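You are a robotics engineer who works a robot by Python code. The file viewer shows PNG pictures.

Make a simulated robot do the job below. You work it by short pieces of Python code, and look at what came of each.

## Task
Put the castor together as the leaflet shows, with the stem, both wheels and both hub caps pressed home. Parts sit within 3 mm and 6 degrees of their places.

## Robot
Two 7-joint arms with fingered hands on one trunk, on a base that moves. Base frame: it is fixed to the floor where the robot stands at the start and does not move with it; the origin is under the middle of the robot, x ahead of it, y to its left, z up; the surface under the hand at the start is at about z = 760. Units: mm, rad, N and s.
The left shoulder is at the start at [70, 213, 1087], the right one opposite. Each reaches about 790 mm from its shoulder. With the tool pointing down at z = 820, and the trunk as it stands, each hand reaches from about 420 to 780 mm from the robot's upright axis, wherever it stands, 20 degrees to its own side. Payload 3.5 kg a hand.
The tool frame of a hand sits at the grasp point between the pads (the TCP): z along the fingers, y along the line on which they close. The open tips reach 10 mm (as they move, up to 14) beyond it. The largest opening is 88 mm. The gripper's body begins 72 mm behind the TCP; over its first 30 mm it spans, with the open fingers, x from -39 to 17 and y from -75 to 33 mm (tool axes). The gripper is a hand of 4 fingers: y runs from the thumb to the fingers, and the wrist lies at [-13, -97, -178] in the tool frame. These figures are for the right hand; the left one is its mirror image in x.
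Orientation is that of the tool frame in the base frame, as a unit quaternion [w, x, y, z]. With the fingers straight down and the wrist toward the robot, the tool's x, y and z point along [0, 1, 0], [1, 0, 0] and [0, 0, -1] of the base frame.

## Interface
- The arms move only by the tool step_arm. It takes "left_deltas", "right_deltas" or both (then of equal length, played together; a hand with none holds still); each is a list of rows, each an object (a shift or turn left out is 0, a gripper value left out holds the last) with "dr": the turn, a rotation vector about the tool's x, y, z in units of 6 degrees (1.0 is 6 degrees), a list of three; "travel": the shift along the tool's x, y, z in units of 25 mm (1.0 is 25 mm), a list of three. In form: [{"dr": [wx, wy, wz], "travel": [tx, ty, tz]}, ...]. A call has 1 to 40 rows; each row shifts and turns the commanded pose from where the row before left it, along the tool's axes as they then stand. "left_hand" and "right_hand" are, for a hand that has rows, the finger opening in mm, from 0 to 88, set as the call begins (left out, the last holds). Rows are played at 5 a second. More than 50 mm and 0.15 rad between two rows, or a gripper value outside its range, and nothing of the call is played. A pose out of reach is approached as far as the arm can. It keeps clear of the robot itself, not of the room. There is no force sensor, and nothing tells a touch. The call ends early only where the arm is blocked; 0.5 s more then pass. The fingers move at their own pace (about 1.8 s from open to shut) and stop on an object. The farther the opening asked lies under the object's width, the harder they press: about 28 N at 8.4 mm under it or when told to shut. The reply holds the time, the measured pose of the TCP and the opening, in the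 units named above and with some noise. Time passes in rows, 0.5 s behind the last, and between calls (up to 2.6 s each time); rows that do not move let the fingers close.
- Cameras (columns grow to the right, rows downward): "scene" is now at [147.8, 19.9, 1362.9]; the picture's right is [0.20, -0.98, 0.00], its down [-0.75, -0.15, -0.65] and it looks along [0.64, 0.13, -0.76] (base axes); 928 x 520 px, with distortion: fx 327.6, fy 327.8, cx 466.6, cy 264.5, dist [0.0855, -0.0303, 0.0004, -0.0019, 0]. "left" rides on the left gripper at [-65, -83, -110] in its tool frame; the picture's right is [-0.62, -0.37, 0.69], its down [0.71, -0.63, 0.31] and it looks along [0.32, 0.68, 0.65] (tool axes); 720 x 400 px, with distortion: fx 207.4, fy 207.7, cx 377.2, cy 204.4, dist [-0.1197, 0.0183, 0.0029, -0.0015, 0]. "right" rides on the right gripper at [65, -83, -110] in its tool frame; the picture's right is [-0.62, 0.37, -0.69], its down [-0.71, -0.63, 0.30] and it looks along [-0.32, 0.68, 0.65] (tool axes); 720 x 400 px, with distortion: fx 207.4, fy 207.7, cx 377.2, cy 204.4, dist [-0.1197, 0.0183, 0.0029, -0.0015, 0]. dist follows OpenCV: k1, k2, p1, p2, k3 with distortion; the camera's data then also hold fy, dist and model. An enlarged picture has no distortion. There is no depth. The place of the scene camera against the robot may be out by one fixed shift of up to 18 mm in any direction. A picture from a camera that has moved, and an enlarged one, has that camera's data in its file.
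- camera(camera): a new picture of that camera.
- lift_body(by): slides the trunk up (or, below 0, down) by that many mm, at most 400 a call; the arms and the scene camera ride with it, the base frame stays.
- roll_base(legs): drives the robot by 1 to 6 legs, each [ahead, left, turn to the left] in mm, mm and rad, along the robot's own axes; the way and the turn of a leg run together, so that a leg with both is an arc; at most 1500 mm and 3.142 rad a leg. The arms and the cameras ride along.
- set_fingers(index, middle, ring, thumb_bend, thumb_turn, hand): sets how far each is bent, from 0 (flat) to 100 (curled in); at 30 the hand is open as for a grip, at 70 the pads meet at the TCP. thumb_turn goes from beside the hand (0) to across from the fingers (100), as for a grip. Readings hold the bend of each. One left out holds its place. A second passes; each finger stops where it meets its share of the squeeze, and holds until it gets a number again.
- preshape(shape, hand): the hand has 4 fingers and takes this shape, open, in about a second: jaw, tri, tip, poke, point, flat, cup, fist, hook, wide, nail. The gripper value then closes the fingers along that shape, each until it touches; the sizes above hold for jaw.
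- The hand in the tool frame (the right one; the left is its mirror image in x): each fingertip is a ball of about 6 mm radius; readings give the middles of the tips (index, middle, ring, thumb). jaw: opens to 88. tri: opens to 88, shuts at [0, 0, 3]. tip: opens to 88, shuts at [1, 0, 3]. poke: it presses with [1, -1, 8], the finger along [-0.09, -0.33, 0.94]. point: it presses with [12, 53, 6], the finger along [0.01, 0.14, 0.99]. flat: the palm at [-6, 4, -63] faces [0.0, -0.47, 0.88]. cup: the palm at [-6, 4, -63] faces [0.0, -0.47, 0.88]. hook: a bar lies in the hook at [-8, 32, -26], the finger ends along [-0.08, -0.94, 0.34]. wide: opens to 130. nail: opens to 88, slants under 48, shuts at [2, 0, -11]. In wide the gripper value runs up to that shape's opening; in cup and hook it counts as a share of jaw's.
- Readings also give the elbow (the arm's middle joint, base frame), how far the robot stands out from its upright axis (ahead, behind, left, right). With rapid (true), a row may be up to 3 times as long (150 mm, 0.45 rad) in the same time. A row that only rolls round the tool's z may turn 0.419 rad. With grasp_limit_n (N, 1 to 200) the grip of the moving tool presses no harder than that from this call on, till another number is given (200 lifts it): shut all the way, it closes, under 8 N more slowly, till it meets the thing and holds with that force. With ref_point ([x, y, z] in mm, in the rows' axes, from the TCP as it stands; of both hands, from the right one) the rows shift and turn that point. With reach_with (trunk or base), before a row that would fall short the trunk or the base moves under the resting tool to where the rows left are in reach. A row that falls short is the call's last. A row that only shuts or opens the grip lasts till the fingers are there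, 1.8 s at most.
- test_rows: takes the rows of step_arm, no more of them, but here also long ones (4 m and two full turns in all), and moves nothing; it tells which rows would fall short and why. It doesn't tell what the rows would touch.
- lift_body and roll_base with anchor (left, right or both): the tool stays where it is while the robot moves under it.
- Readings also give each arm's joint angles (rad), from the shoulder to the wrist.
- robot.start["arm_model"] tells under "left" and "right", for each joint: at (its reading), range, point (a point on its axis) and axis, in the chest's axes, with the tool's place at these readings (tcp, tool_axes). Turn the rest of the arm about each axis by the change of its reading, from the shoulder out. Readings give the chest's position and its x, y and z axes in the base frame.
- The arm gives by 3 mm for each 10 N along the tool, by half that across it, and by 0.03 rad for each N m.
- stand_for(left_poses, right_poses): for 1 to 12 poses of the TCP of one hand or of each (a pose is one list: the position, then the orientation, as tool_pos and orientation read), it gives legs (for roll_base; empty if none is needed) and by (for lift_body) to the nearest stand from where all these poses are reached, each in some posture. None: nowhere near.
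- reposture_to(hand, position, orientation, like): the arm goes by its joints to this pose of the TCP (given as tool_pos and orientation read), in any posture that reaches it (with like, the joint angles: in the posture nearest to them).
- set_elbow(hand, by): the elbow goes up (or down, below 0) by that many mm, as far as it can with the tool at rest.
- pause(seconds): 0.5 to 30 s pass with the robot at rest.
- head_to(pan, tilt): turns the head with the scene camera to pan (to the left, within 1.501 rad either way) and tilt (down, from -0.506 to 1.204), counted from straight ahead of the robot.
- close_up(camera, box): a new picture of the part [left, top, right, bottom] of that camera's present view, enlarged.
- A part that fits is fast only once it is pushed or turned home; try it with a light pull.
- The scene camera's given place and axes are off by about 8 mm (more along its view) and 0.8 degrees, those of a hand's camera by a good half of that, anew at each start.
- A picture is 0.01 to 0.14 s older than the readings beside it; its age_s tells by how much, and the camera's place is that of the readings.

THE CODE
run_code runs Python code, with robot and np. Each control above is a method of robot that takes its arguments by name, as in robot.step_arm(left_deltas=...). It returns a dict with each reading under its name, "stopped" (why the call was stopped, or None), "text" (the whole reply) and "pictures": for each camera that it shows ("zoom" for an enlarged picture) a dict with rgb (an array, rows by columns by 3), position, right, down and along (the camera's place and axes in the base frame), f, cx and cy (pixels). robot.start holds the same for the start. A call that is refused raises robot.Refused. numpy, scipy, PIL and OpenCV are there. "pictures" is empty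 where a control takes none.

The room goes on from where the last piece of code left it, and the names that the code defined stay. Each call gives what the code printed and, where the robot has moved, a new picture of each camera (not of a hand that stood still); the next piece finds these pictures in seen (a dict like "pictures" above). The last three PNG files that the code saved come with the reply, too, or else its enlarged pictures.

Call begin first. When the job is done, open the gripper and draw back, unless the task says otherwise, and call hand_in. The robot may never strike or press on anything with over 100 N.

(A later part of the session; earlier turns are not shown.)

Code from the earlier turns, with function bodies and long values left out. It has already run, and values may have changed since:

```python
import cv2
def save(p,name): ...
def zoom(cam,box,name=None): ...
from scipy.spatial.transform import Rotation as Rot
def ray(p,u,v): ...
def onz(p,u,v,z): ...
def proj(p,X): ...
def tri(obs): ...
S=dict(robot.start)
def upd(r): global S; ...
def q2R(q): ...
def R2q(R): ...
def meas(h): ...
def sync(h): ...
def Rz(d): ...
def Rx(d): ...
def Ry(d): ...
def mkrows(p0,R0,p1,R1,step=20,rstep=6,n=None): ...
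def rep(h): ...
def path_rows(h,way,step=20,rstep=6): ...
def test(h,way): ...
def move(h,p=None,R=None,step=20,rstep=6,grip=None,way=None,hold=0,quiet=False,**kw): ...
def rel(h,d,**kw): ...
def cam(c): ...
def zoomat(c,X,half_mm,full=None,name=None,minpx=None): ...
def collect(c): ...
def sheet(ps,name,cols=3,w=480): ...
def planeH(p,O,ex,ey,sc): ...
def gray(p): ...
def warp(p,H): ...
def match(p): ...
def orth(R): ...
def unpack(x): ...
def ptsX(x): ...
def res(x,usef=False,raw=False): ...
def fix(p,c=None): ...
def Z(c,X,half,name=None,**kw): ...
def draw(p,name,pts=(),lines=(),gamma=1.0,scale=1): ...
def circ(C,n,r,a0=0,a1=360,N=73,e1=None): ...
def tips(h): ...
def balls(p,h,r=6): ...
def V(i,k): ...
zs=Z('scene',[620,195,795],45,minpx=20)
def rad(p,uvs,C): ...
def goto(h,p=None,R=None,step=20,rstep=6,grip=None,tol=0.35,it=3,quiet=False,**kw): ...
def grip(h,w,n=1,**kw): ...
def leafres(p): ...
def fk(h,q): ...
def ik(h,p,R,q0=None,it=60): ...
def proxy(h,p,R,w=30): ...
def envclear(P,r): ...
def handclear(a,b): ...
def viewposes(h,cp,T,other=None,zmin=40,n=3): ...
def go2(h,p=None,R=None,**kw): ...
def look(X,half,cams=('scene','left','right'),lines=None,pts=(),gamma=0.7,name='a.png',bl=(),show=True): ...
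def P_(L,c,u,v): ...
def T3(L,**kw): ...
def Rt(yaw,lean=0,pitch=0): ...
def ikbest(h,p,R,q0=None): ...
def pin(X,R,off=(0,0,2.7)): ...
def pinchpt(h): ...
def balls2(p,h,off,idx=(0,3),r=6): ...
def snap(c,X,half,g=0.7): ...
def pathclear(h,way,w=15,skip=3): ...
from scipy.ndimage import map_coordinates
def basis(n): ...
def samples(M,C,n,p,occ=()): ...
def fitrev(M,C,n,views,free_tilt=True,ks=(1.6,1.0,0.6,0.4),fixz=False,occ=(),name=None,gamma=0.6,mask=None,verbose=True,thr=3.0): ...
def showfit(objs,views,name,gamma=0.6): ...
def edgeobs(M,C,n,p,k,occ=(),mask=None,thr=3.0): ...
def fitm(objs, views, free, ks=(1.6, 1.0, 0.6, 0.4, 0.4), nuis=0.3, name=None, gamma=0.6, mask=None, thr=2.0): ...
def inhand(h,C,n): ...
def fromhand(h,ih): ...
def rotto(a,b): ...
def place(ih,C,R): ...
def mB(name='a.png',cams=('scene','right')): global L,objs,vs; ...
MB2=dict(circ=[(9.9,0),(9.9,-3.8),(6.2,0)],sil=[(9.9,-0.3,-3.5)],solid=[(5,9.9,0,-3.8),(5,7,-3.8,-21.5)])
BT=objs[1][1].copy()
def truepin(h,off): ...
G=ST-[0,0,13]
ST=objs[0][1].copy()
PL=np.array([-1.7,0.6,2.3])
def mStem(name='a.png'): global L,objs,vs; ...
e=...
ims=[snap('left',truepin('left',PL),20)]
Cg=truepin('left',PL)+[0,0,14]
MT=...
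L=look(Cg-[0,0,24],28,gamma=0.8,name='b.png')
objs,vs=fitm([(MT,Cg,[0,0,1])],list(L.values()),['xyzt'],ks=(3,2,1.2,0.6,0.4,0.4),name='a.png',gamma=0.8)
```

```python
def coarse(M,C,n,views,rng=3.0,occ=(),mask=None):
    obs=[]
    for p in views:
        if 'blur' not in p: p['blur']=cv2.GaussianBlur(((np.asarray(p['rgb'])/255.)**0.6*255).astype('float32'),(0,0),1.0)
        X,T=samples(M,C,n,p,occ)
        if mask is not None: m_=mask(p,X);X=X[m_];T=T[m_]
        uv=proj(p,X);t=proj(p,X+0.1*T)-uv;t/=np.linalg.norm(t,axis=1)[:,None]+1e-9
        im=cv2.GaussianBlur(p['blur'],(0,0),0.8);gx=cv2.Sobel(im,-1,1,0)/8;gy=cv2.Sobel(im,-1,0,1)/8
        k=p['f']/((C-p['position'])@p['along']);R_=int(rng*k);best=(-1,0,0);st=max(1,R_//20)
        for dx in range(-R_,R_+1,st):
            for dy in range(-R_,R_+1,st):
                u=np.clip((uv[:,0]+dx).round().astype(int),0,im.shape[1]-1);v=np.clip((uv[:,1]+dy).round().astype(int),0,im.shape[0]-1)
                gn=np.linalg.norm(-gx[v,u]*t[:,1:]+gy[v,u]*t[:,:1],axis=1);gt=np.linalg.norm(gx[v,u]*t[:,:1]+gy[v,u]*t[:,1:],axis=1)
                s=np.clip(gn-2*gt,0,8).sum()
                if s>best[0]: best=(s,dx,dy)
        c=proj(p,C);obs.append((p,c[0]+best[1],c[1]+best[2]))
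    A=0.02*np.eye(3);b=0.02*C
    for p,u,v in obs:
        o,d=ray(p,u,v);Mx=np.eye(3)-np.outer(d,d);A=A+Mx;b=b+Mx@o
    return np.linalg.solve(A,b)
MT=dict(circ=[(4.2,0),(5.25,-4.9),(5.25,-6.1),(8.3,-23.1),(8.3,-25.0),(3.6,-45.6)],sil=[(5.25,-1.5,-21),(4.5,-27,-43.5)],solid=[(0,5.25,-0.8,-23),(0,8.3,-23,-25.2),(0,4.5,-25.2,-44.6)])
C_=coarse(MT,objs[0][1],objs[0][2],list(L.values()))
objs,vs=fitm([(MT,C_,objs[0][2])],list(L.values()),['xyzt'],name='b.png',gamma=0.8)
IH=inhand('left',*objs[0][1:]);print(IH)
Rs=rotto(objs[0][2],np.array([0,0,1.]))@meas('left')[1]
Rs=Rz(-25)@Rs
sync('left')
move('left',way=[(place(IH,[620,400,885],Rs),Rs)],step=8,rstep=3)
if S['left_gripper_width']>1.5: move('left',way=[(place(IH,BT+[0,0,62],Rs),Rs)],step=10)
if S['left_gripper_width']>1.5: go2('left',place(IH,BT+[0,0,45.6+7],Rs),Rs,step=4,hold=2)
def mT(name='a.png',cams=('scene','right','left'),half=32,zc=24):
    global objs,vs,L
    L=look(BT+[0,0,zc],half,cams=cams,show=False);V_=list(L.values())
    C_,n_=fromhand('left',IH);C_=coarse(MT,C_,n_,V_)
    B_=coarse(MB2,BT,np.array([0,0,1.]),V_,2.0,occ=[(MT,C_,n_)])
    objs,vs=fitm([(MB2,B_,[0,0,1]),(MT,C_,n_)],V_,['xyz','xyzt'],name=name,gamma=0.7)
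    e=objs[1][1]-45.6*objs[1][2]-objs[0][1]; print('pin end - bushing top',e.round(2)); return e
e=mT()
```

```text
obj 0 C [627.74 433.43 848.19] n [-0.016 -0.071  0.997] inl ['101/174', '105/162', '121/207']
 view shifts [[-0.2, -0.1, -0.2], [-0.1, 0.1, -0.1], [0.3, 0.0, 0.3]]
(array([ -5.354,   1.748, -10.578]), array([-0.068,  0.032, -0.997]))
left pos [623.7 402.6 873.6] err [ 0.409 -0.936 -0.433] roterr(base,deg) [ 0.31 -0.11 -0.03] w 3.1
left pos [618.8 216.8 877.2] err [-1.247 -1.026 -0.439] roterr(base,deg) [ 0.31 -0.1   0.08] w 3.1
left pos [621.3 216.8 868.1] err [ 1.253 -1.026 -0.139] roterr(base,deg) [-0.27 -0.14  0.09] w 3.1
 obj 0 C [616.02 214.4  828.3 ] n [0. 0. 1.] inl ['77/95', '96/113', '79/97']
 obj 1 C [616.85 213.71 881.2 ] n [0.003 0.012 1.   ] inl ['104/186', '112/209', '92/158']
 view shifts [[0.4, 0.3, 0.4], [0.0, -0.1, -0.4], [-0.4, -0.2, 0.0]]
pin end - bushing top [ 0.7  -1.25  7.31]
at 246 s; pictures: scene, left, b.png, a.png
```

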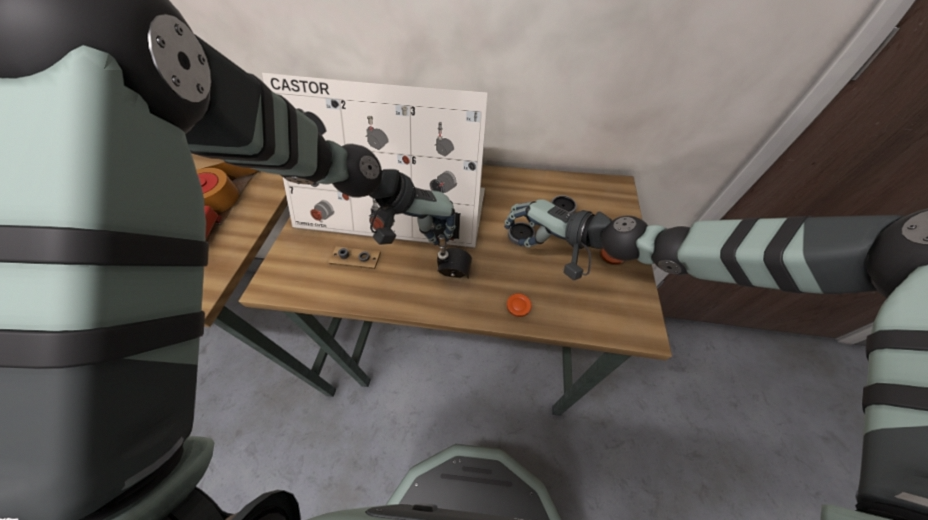

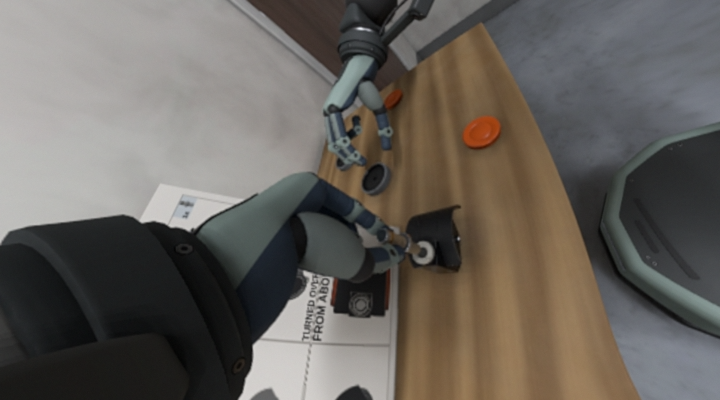

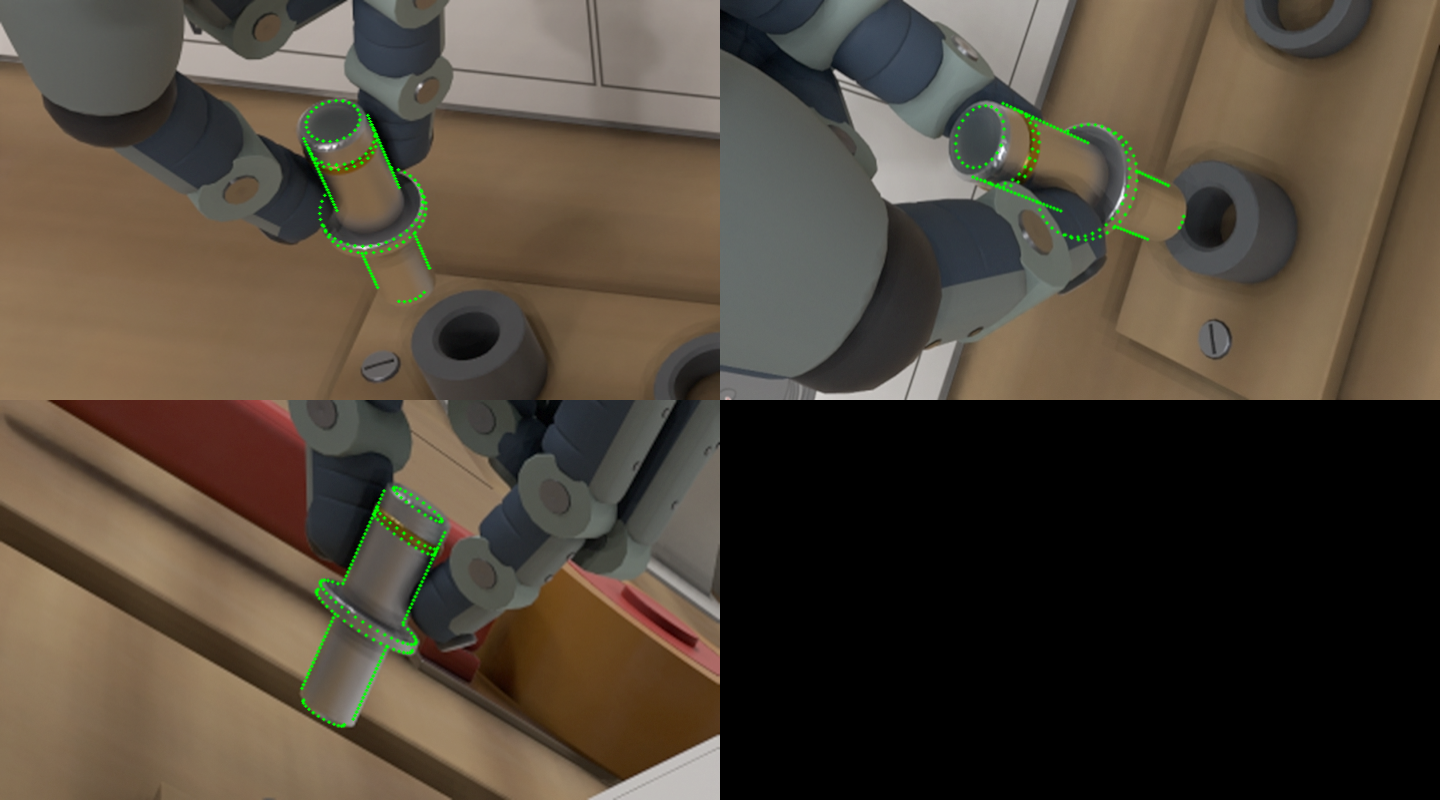

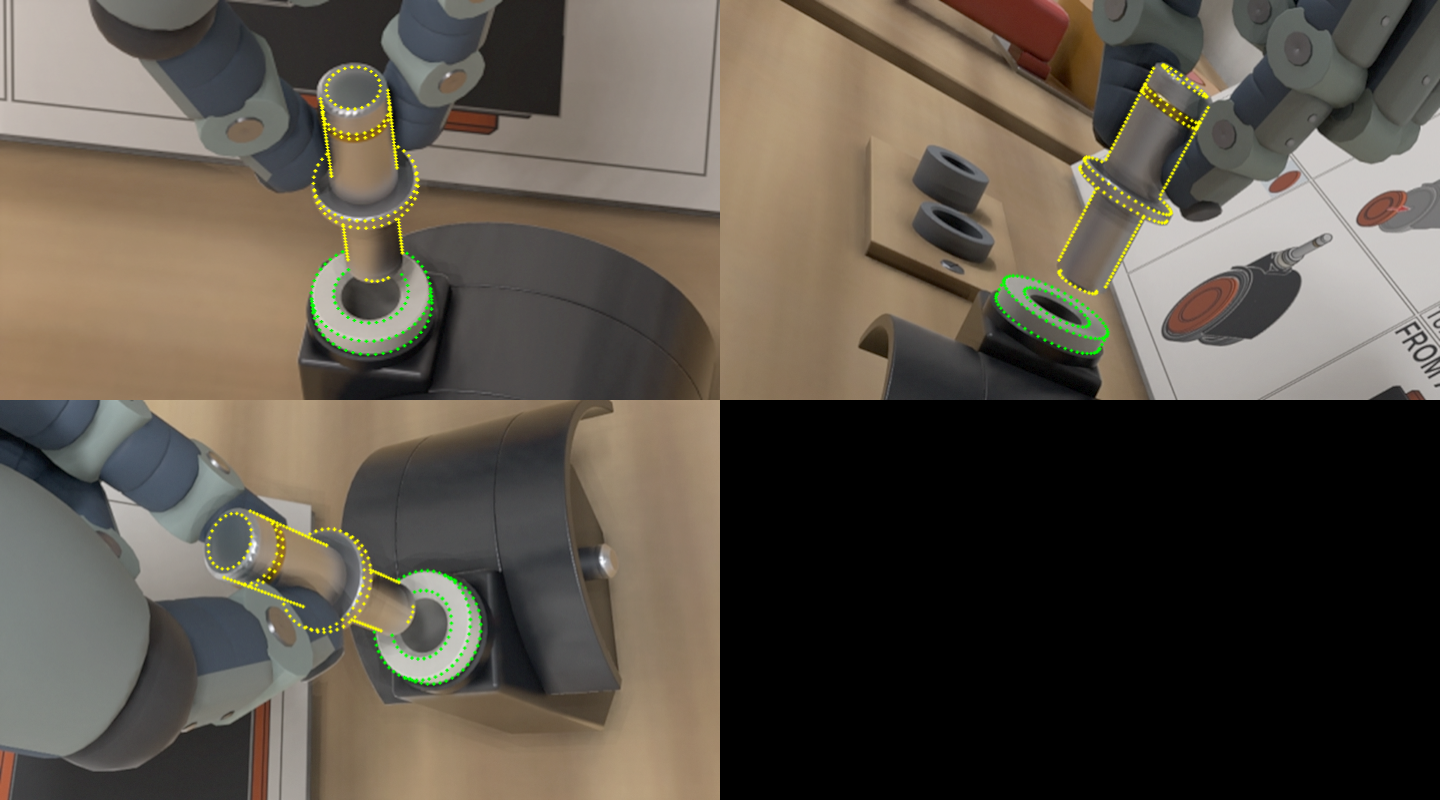

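```python
BT=objs[0][1].copy(); IH=inhand('left',*objs[1][1:])
rel('left',[-e[0],-e[1],1.5-e[2]],step=2,hold=2); e=mT()
for i in range(3):
    if np.hypot(*e[:2])<0.9: break
    rel('left',[-0.7*e[0],-0.7*e[1],0.7*(1.5-e[2])],hold=2); e=mT()
if np.hypot(*e[:2])<0.9:
    rel('left',[-0.5*e[0],-0.5*e[1],-4-e[2]],step=1.5,hold=2); e=mT('b.png',half=28,zc=18)
```

```text
left pos [620.  218.3 861.6] err [ 0.655 -0.777 -0.827] roterr(base,deg) [-0.27 -0.14  0.09] w 3.1
 obj 0 C [616.01 214.95 827.94] n [0. 0. 1.] inl ['77/99', '79/103', '71/97']
 obj 1 C [615.93 215.57 875.63] n [0.002 0.011 1.   ] inl ['107/186', '117/206', '89/157']
 view shifts [[0.2, 0.7, 0.3], [-0.2, -0.2, -0.5], [0.0, -0.5, 0.2]]
pin end - bushing top [-0.16  0.13  2.09]
left pos [617.7 217.4 856.9] err [-1.726 -1.611  0.565] roterr(base,deg) [-0.19 -0.    0.08] w 3.1
 obj 0 C [615.67 214.67 827.94] n [-0.  0.  1.] inl ['79/95', '74/99', '74/93']
 obj 1 C [614.96 213.77 870.39] n [-0.011 -0.01   1.   ] inl ['102/180', '96/191', '91/159']
 view shifts [[0.1, 0.7, 0.2], [-0.3, -0.1, -0.7], [0.2, -0.5, 0.5]]
pin end - bushing top [-0.2  -0.45 -3.15]
at 248 s; pictures: scene, left, a.png, b.png
```

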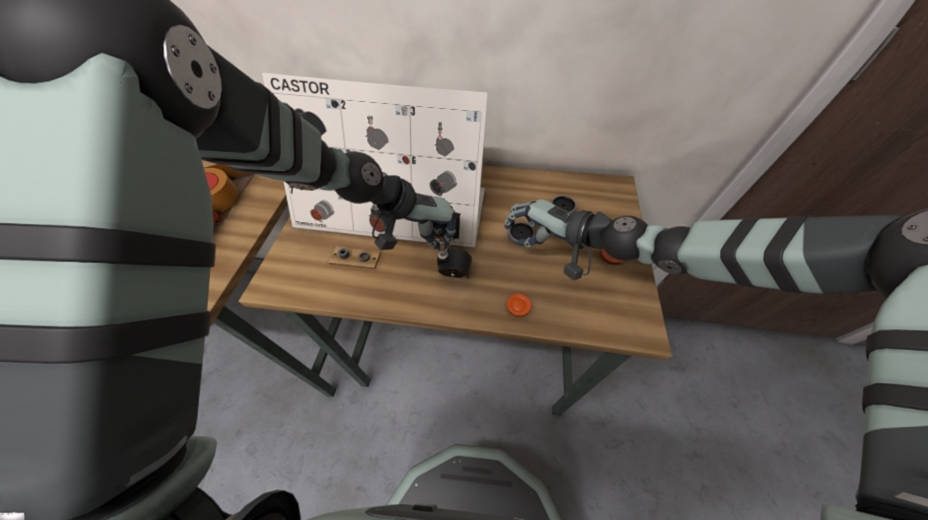

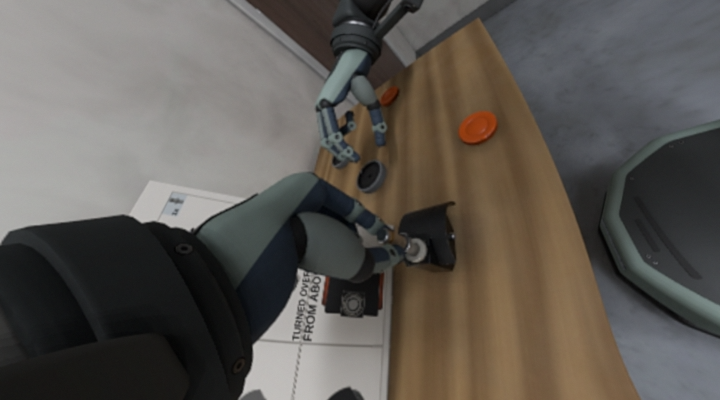

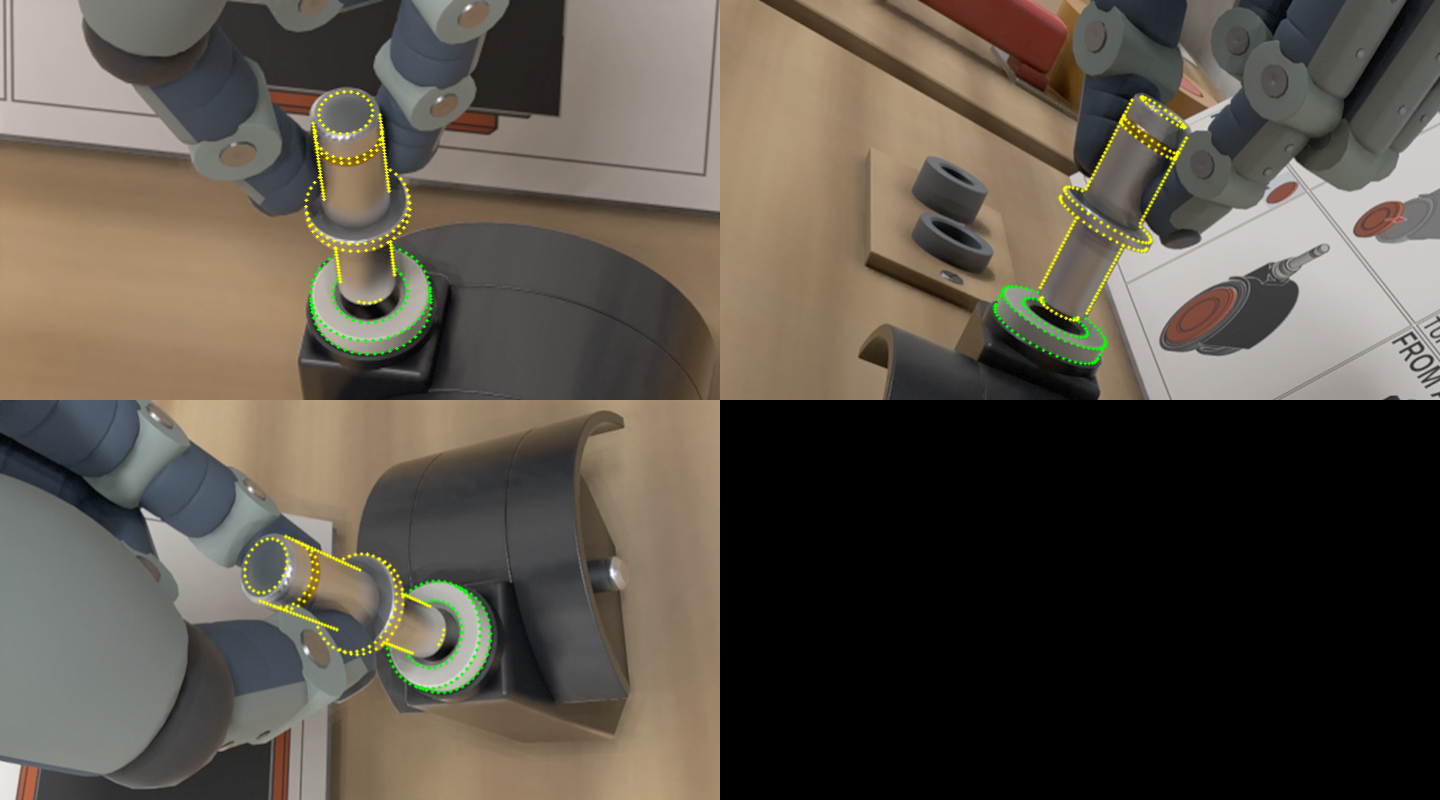

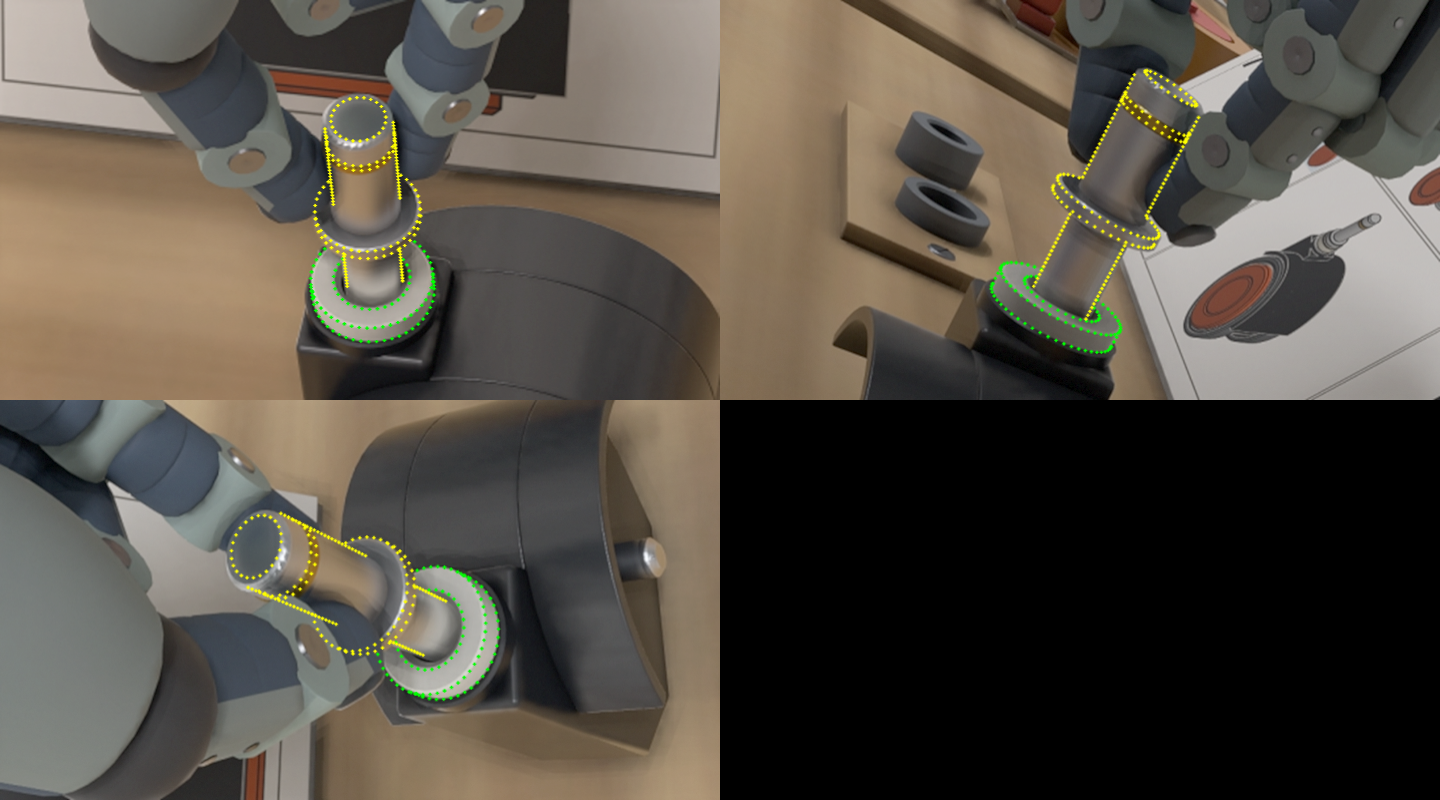

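```python
for i in range(4):
    top=objs[1][1]-objs[0][1]; ez=e[2]
    dz=max(-4.0,-19.5-ez)
    cx=-0.6*(objs[1][1][:2]-BT[:2])
    rel('left',[*np.clip(cx,-1,1),dz],step=1.5,hold=2); e=mT('a.png',half=26,zc=12)
    print('in hand',inhand('left',*objs[1][1:])[0],'was',IH[0])
    if e[2]-ez>dz*0.45 or e[2]<-19: break
```

```text
left pos [619.5 217.6 854.5] err [-0.563 -1.791  2.165] roterr(base,deg) [-0.19 -0.    0.08] w 3.2
 obj 0 C [615.69 214.18 828.38] n [0. 0. 1.] inl ['76/93', '73/99', '55/91']
 obj 1 C [615.68 214.05 867.3 ] n [0.001 0.005 1.   ] inl ['98/177', '88/180', '87/156']
 view shifts [[0.2, 0.2, 0.2], [-0.4, -0.0, -0.4], [0.1, -0.2, 0.2]]
pin end - bushing top [-0.04 -0.35 -6.68]
in hand [ -5.96    1.58  -12.365] was [ -6.279   0.907 -12.681]
left pos [620.  219.  848.6] err [-0.264 -0.599  0.265] roterr(base,deg) [-0.3  -0.03  0.09] w 3.2
 obj 0 C [616.32 215.   828.07] n [-0. -0.  1.] inl ['75/87', '77/98', '62/83']
 obj 1 C [616.21 214.37 862.39] n [-0.005 -0.018  1.   ] inl ['110/167', '91/165', '81/146']
 view shifts [[0.3, 0.6, 0.3], [-0.4, -0.3, -0.5], [0.1, -0.4, 0.2]]
pin end - bushing top [  0.12   0.19 -11.26]
in hand [ -6.555   2.594 -13.282] was [ -6.279   0.907 -12.681]
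left pos [618.3 216.5 846. ] err [-1.847 -3.119  1.665] roterr(base,deg) [-0.33  0.08  0.08] w 3.2
 obj 0 C [616.21 214.69 827.91] n [-0.  0.  1.] inl ['71/82', '80/97', '43/76']
 obj 1 C [615.23 213.45 858.65] n [-0.031 -0.026  0.999] inl ['90/158', '98/157', '79/133']
 view shifts [[0.1, 0.8, 0.2], [-0.3, -0.3, -0.6], [0.2, -0.6, 0.4]]
pin end - bushing top [  0.43  -0.08 -14.82]
in hand [ -5.092   1.543 -12.268] was [ -6.279   0.907 -12.681]
left pos [621.2 219.  841.3] err [ 0.579 -1.192  0.965] roterr(base,deg) [-0.31 -0.03 -0.02] w 3.2
 obj 0 C [616.3  215.24 828.19] n [-0. -0.  1.] inl ['62/69', '41/81', '52/61']
 obj 1 C [616.79 215.38 854.86] n [-0.01  -0.006  1.   ] inl ['94/156', '79/150', '81/135']
 view shifts [[0.2, 0.7, 0.3], [0.1, -0.1, -0.5], [-0.3, -0.5, 0.2]]
pin end - bushing top [  0.96   0.41 -18.92]
in hand [ -6.566   1.404 -13.094] was [ -6.279   0.907 -12.681]
at 253 s; pictures: scene, left, a.png
```

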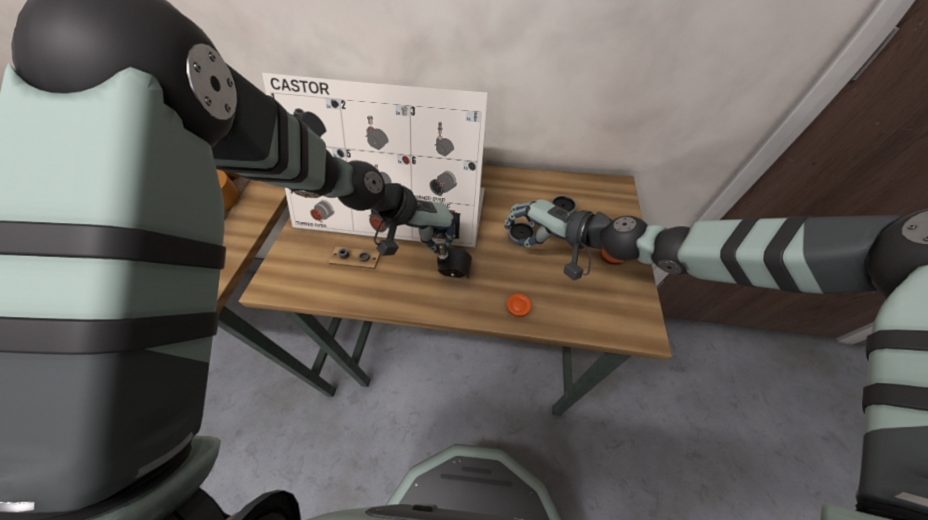

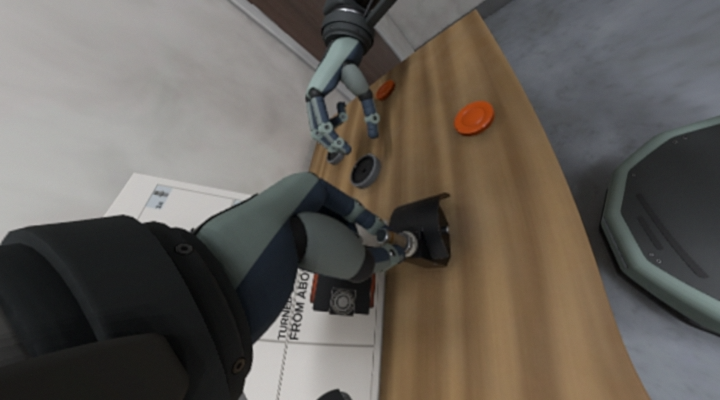

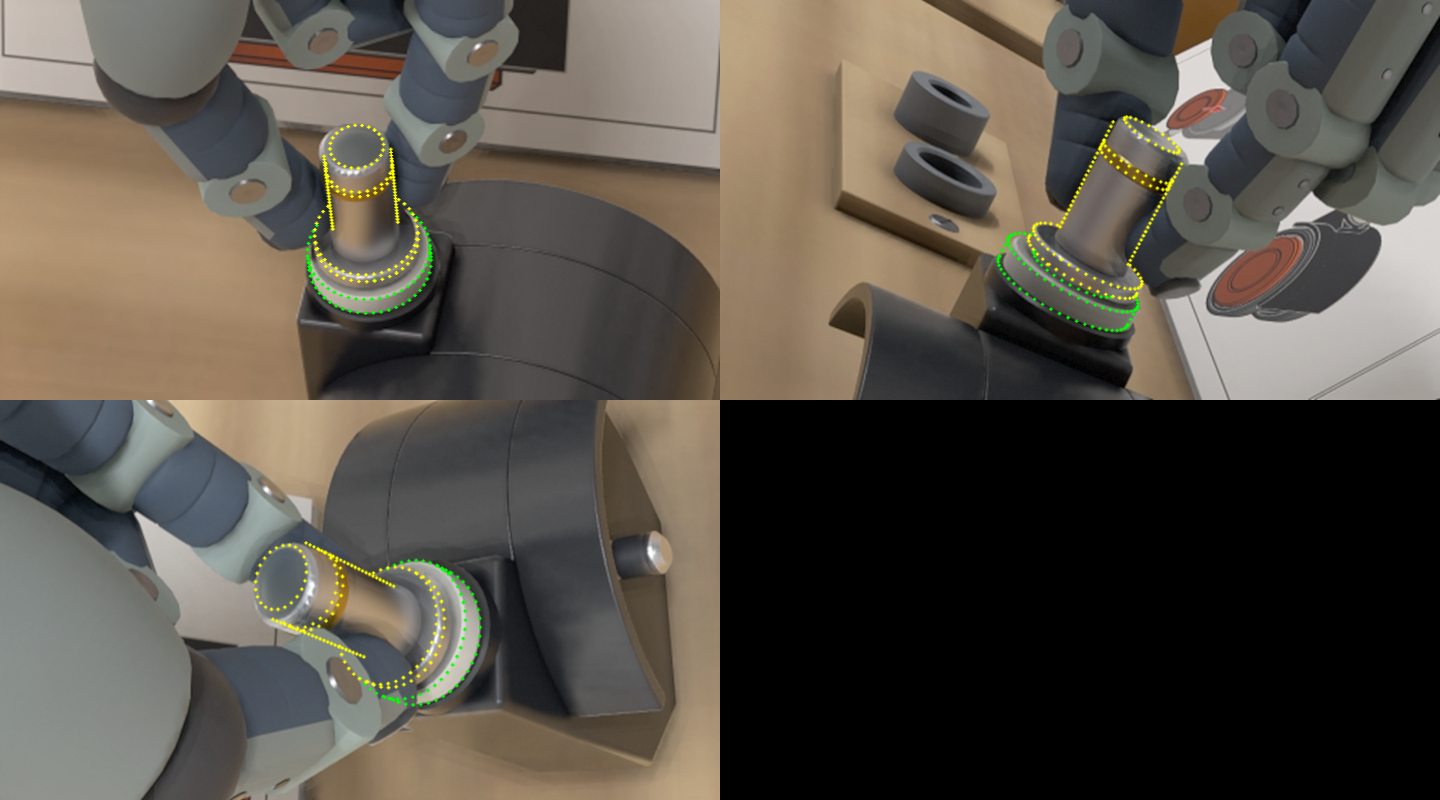

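```python
grip('left',14,3); grip('left',30,3)
MT2=dict(circ=[(4.2,0),(5.25,-4.9),(5.25,-6.1),(8.3,-23.1),(8.3,-25.0)],sil=[(5.25,-1.5,-21)],solid=MT['solid'])
STp=objs[1][1].copy()
def mT2(name='a.png',cams=('scene','right','left'),half=22,zc=9):
    global objs,vs,L
    L=look(BT+[0,0,zc],half,cams=cams,show=False);V_=list(L.values());zz=np.array([0,0,1.])
    C_=coarse(MT2,STp,zz,V_); B_=coarse(MB2,BT,zz,V_,2.0,occ=[(MT2,C_,zz)])
    objs,vs=fitm([(MB2,B_,zz),(MT2,C_,zz)],V_,['xyz','xyzt'],name=name,gamma=0.7)
    print('collar gap',(objs[1][1]-25*objs[1][2]-objs[0][1]).round(2))
mT2()
p=Z('right',BT,12,minpx=8); draw(p,'b.png',gamma=0.7)
```

```text
left w 13.0 [[-0.2, 12.9, 3.1], [7.1, -4.1, -40.1], [21.0, -5.9, -47.1], [-0.3, -13.6, 3.0]] [63.0, 94.0, 95.0, 65.0, 100.0]
left w 28.9 [[0.8, 20.8, 3.2], [7.2, -3.0, -39.7], [21.0, -5.9, -47.1], [0.1, -21.6, 3.2]] [56.0, 93.0, 95.0, 57.0, 100.0]
 obj 0 C [616.7  215.27 827.77] n [ 0. -0.  1.] inl ['65/72', '62/79', '61/71']
 obj 1 C [617.04 215.91 854.23] n [0.004 0.01  1.   ] inl ['93/151', '89/151', '86/153']
 view shifts [[0.3, 0.6, 0.3], [-0.1, -0.3, -0.6], [-0.1, -0.3, 0.3]]
collar gap [0.25 0.38 1.46]
at 256 s; pictures: scene, left, a.png, b.png
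```

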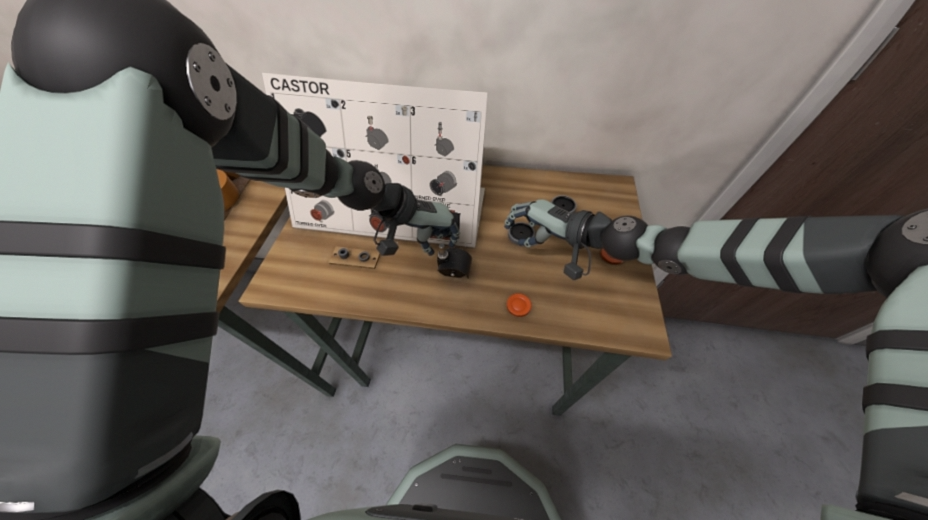

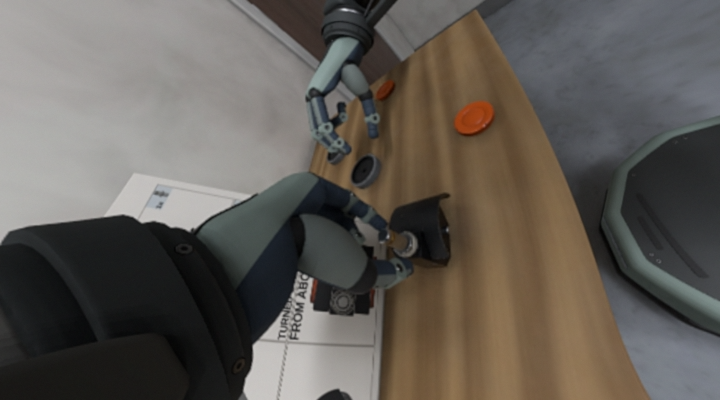

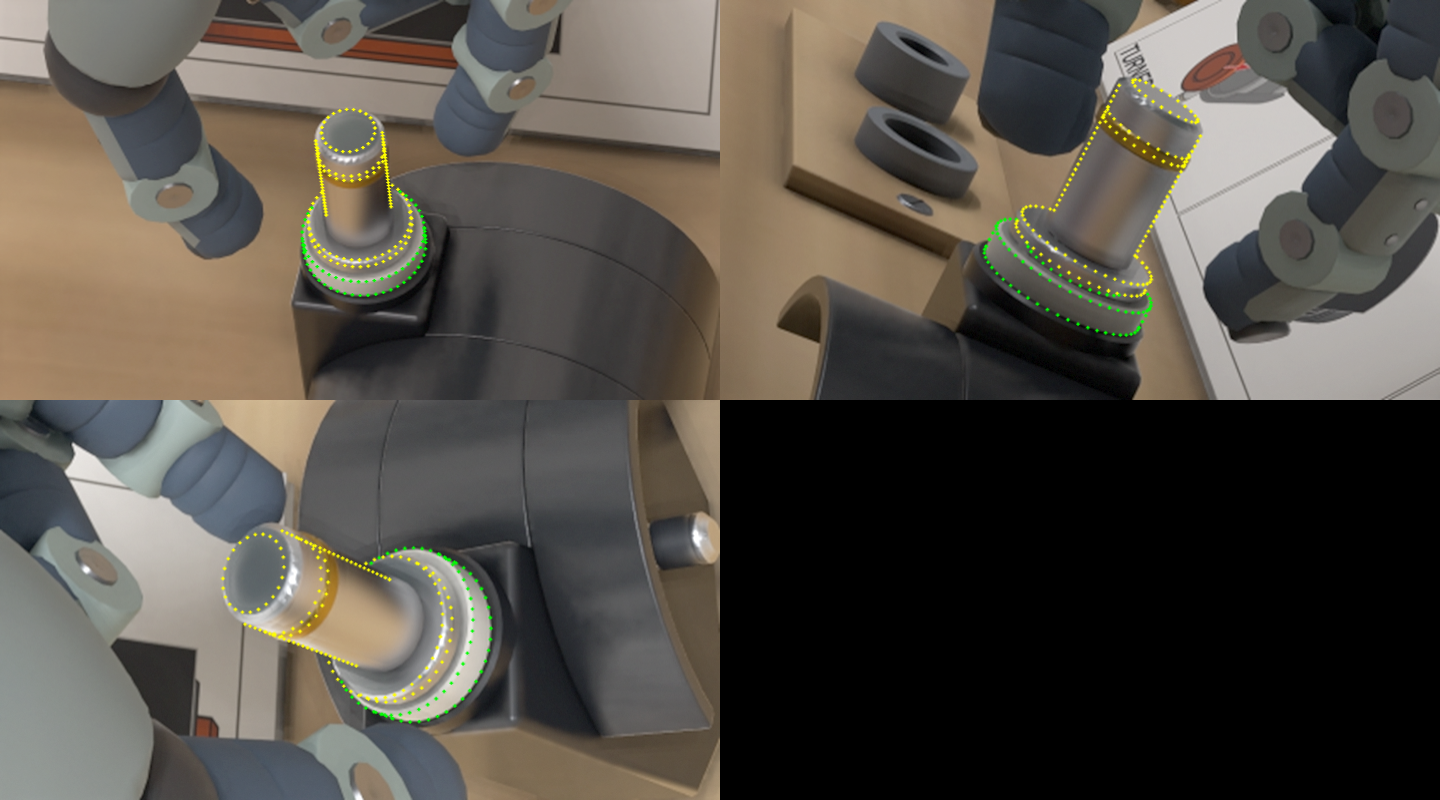

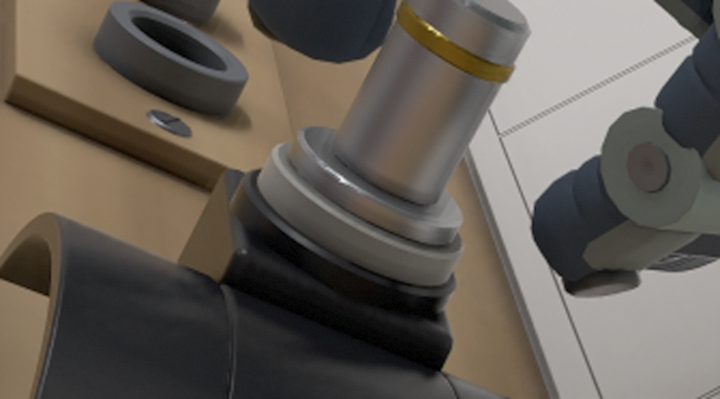

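```python
rel('left',[0,5,50],step=8,quiet=True)
BD=dict(Rh=34.,th=2.5,Wh=25.5,a0=30.,a1=174.,Ww=11.,Wa=20.5,ra=3.3,vb=-21.5,ub0=-15.,ub1=18.5,uf=31.,vf=-10.,us=20.,vt=37.5,ur=-31.,vr=-2.)
def bodycurves(d):
    cs=[]
    def arc(r,w,a0,a1,N=30,c=(0,0)): t=np.radians(np.linspace(a0,a1,N)); return np.c_[c[0]+r*np.cos(t),c[1]+r*np.sin(t),np.full(N,w)]
    def seg(a,b,N=10): return np.linspace(np.array(a,float),np.array(b,float),N+2)[1:-1]
    for s in(1,-1):
        cs+=[arc(d['Rh'],s*d['Wh'],d['a0'],d['a1']),arc(d['Rh']-d['th'],s*d['Wh'],d['a0'],d['a1']),arc(d['Rh'],s*d['Ww'],80,d['a1'],16),arc(d['ra'],s*(d['Wa']-0.8),0,340,12)]
        w=s*d['Ww']
        poly=[(d['ur'],d['vr']),(d['ub0'],d['vb']),(d['ub1'],d['vb']),(d['uf'],d['vf']),(d['uf'],d['vt']),(2*d['us']-d['uf'],d['vt'])]
        cs+=[seg((*a,w),(*b,w)) for a,b in zip(poly[:-1],poly[1:])]
        for a in(d['a0'],d['a1']):
            for r in(d['Rh'],):
                x_,y_=r*np.cos(np.radians(a)),r*np.sin(np.radians(a)); cs.append(seg((x_,y_,w),(x_,y_,s*d['Wh']),8))
    cs.append(seg((d['uf'],d['vt'],-d['Ww']),(d['uf'],d['vt'],d['Ww'])))
    return cs
def bodysolid(d,Y,m=0.3):
    u,v,w=Y[...,0],Y[...,1],np.abs(Y[...,2]);r=np.hypot(u,v);a=np.degrees(np.arctan2(v,u))
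    hood=(r<d['Rh']-m)&(r>d['Rh']-d['th']+m)&(a>d['a0']+1)&(a<d['a1']-1)&(w<d['Wh']-m)
    def left(a_,b_): return ((b_[0]-a_[0])*(v-a_[1])-(b_[1]-a_[1])*(u-a_[0]))/np.hypot(b_[0]-a_[0],b_[1]-a_[1])>m
    web=(w<d['Ww']-m)&left((d['ur'],d['vr']),(d['ub0'],d['vb']))&(v>d['vb']+m)&left((d['ub1'],d['vb']),(d['uf'],d['vf']))&(u<d['uf']-m)&((r<d['Rh']-m)|((u>2*d['us']-d['uf']+m)&(v<d['vt']-m))|((v<0)&(u>0)))
    axle=(r<d['ra']-m)&(w<d['Wa']-m)
    rs=np.hypot(u-d['us'],w); sock=((rs<10)&(v>d['vt'])&(v<d['vt']+d.get('top',2.5)))|((rs<5)&(v>d['vt'])&(v<d['vt']+d.get('stem',0)))
    wh=np.zeros_like(hood)
    for s in d.get('wheels',()): wh|=(r<29.6)&(s*Y[...,2]>d['Ww']+1)&(s*Y[...,2]<d['Ww']+15)
    return hood|web|axle|sock|wh
def bodypts(d,O,Rb):
    cs=bodycurves(d);X=np.vstack(cs);T=np.vstack([np.gradient(c,axis=0) for c in cs]);T/=np.linalg.norm(T,axis=1)[:,None]
    return O+X@Rb.T,T@Rb.T
def bodyvis(d,O,Rb,X,p):
    dd=p['position']-X;dd/=np.linalg.norm(dd,axis=1)[:,None];Y=(X[:,None]+dd[:,None]*np.arange(0.6,90,0.5)[None,:,None]-O)@Rb
    return ~bodysolid(d,Y).any(1)
def edgeat(p,X,T,k,thr=1.0):
    if 'blur' not in p: p['blur']=cv2.GaussianBlur(((np.asarray(p['rgb'])/255.)**0.6*255).astype('float32'),(0,0),1.0)
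    im=p['blur'];uv=proj(p,X);d=X-p['position'];d/=np.linalg.norm(d,axis=1)[:,None];N=np.cross(T,d);nn=np.linalg.norm(N,axis=1);N/=nn[:,None]+1e-9
    du=proj(p,X+N)-uv;ts=np.linspace(-k-0.3,k+0.3,41);q=uv[:,None]+du[:,None]*ts[None,:,None]
    prof=np.stack([map_coordinates(im[...,c],[q[...,1],q[...,0]],order=1,mode='nearest') for c in range(3)],-1)
    g=np.linalg.norm(np.gradient(prof,axis=1),axis=2)/((ts[1]-ts[0])*np.linalg.norm(du,axis=1))[:,None]
    pk=(g>=np.roll(g,1,1))&(g>=np.roll(g,-1,1));pk[:,[0,-1]]=False
    sc_=np.minimum(g,15)*pk*np.exp(-0.5*(ts/k)**2);j=sc_.argmax(1);gi=g[np.arange(len(j)),j]
    ok=(sc_.max(1)>0)&(gi>thr)&(uv[:,0]>2)&(uv[:,1]>2)&(uv[:,0]<im.shape[1]-3)&(uv[:,1]<im.shape[0]-3)&(nn>0.2)
    return ok,N,ts[j],np.minimum(gi/8,1)
def fitbody(d,O,Rb,views,keys=(),ks=(2.5,1.8,1.2,0.8,0.5,0.4),rotfree=(1,1,1),nuis=0.3,name=None,gamma=0.55):
    d=dict(d);O=np.array(O,float);views=[dict(p) for p in views];nv=len(views);nk=len(keys);acc=np.zeros((nv,3))
    for k in ks:
        X,T=bodypts(d,O,Rb);dX=[(bodypts({**d,q:d[q]+0.1},O,Rb)[0]-X)/0.1 for q in keys];A=[];b=[];Wt=[]
        for j,p in enumerate(views):
            ok,N,t,w=edgeat(p,X,T,k);ok&=bodyvis(d,O,Rb,X,p);a=np.zeros((len(X),6+nk+3*nv));a[:,:3]=N;a[:,3:6]=np.cross(X-O,N)
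            for i in range(nk): a[:,6+i]=(dX[i]*N).sum(1)
            a[:,6+nk+3*j:9+nk+3*j]=-N;A.append(a[ok]);b.append(t[ok]);Wt.append(w[ok])
        A=np.vstack(A);b=np.concatenate(b);Wt=np.concatenate(Wt);x_=np.zeros(A.shape[1])
        rg=np.diag([1e-3]*3+[1 if f else 1e10 for f in rotfree]+[0.2]*nk+[nuis]*(3*nv));rhs=np.r_[np.zeros(6+nk),-nuis*acc.ravel()]
        for _ in range(12):
            r=A@x_-b;w=Wt/(1+(r/(0.35*k))**2)**2;x_=np.linalg.solve((A*w[:,None]).T@A+rg,(A*w[:,None]).T@b+rhs)
        O=O+x_[:3];Rb=Rot.from_rotvec(x_[3:6]).as_matrix()@Rb
        for i,q in enumerate(keys): d[q]+=x_[6+i]
        for j,p in enumerate(views): s_=x_[6+nk+3*j:9+nk+3*j];p['position']=p['position']+s_;acc[j]+=s_
    r=A@x_-b;print('body O',O.round(2),'u',Rb[:,0].round(3),'v',Rb[:,1].round(3),'w',Rb[:,2].round(3),'inl',int((abs(r)<0.25).sum()),'/',len(r),'shifts',acc.round(1).tolist())
    if name: showbody(d,O,Rb,views,name,gamma)
    return d,O,Rb,views
def showbody(d,O,Rb,views,name,gamma=0.55,objs=()):
    out=[];X,T=bodypts(d,O,Rb)
    for p in views:
        im=draw(p,None,gamma=gamma)
        for u,v in proj(p,X[bodyvis(d,O,Rb,X,p)]): cv2.circle(im,(int(u*16),int(v*16)),18,(0,255,0),-1,cv2.LINE_AA,4)
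        for M,C,n in objs:
            for u,v in proj(p,samples(M,np.array(C,float),np.array(n,float),p)[0]): cv2.circle(im,(int(u*16),int(v*16)),18,(255,255,0),-1,cv2.LINE_AA,4)
        out.append(im)
    sheet(out,name,2,720)
Rb0=Rz(-2.5)@np.array([[0,1,0],[0,0,1],[1,0,0.]]).T
bv=[V(i,'body') for i in (4,5,10,9)]+[zs,V(7,'body')]
BD1,Ob,Rb,vs=fitbody(BD,[616.5,194.5,783],Rb0,bv,keys=list(BD),rotfree=(0,0,1),name='a.png')
print({k:round(v,1) for k,v in BD1.items()})
```

```text
body O [615.08 193.84 783.35] u [ 0.042  0.999 -0.   ] v [-0.  0.  1.] w [ 0.999 -0.042  0.   ] inl 984 / 1227 shifts [[-0.7, 0.1, -0.5], [0.4, 0.1, -0.2], [0.0, -0.4, 0.0], [0.4, 0.2, 0.3], [0.3, 0.5, 0.2], [-0.4, -0.5, 0.1]]
{'Rh': np.float64(34.2), 'th': np.float64(2.6), 'Wh': np.float64(24.8), 'a0': np.float64(30.2), 'a1': np.float64(173.9), 'Ww': np.float64(10.9), 'Wa': np.float64(19.5), 'ra': np.float64(3.5), 'vb': np.float64(-20.9), 'ub0': np.float64(-13.6), 'ub1': np.float64(19.7), 'uf': np.float64(31.7), 'vf': np.float64(-8.9), 'us': np.float64(20.0), 'vt': np.float64(37.0), 'ur': np.float64(-29.8), 'vr': np.float64(-1.0)}
at 257 s; pictures: scene, left, a.png
```

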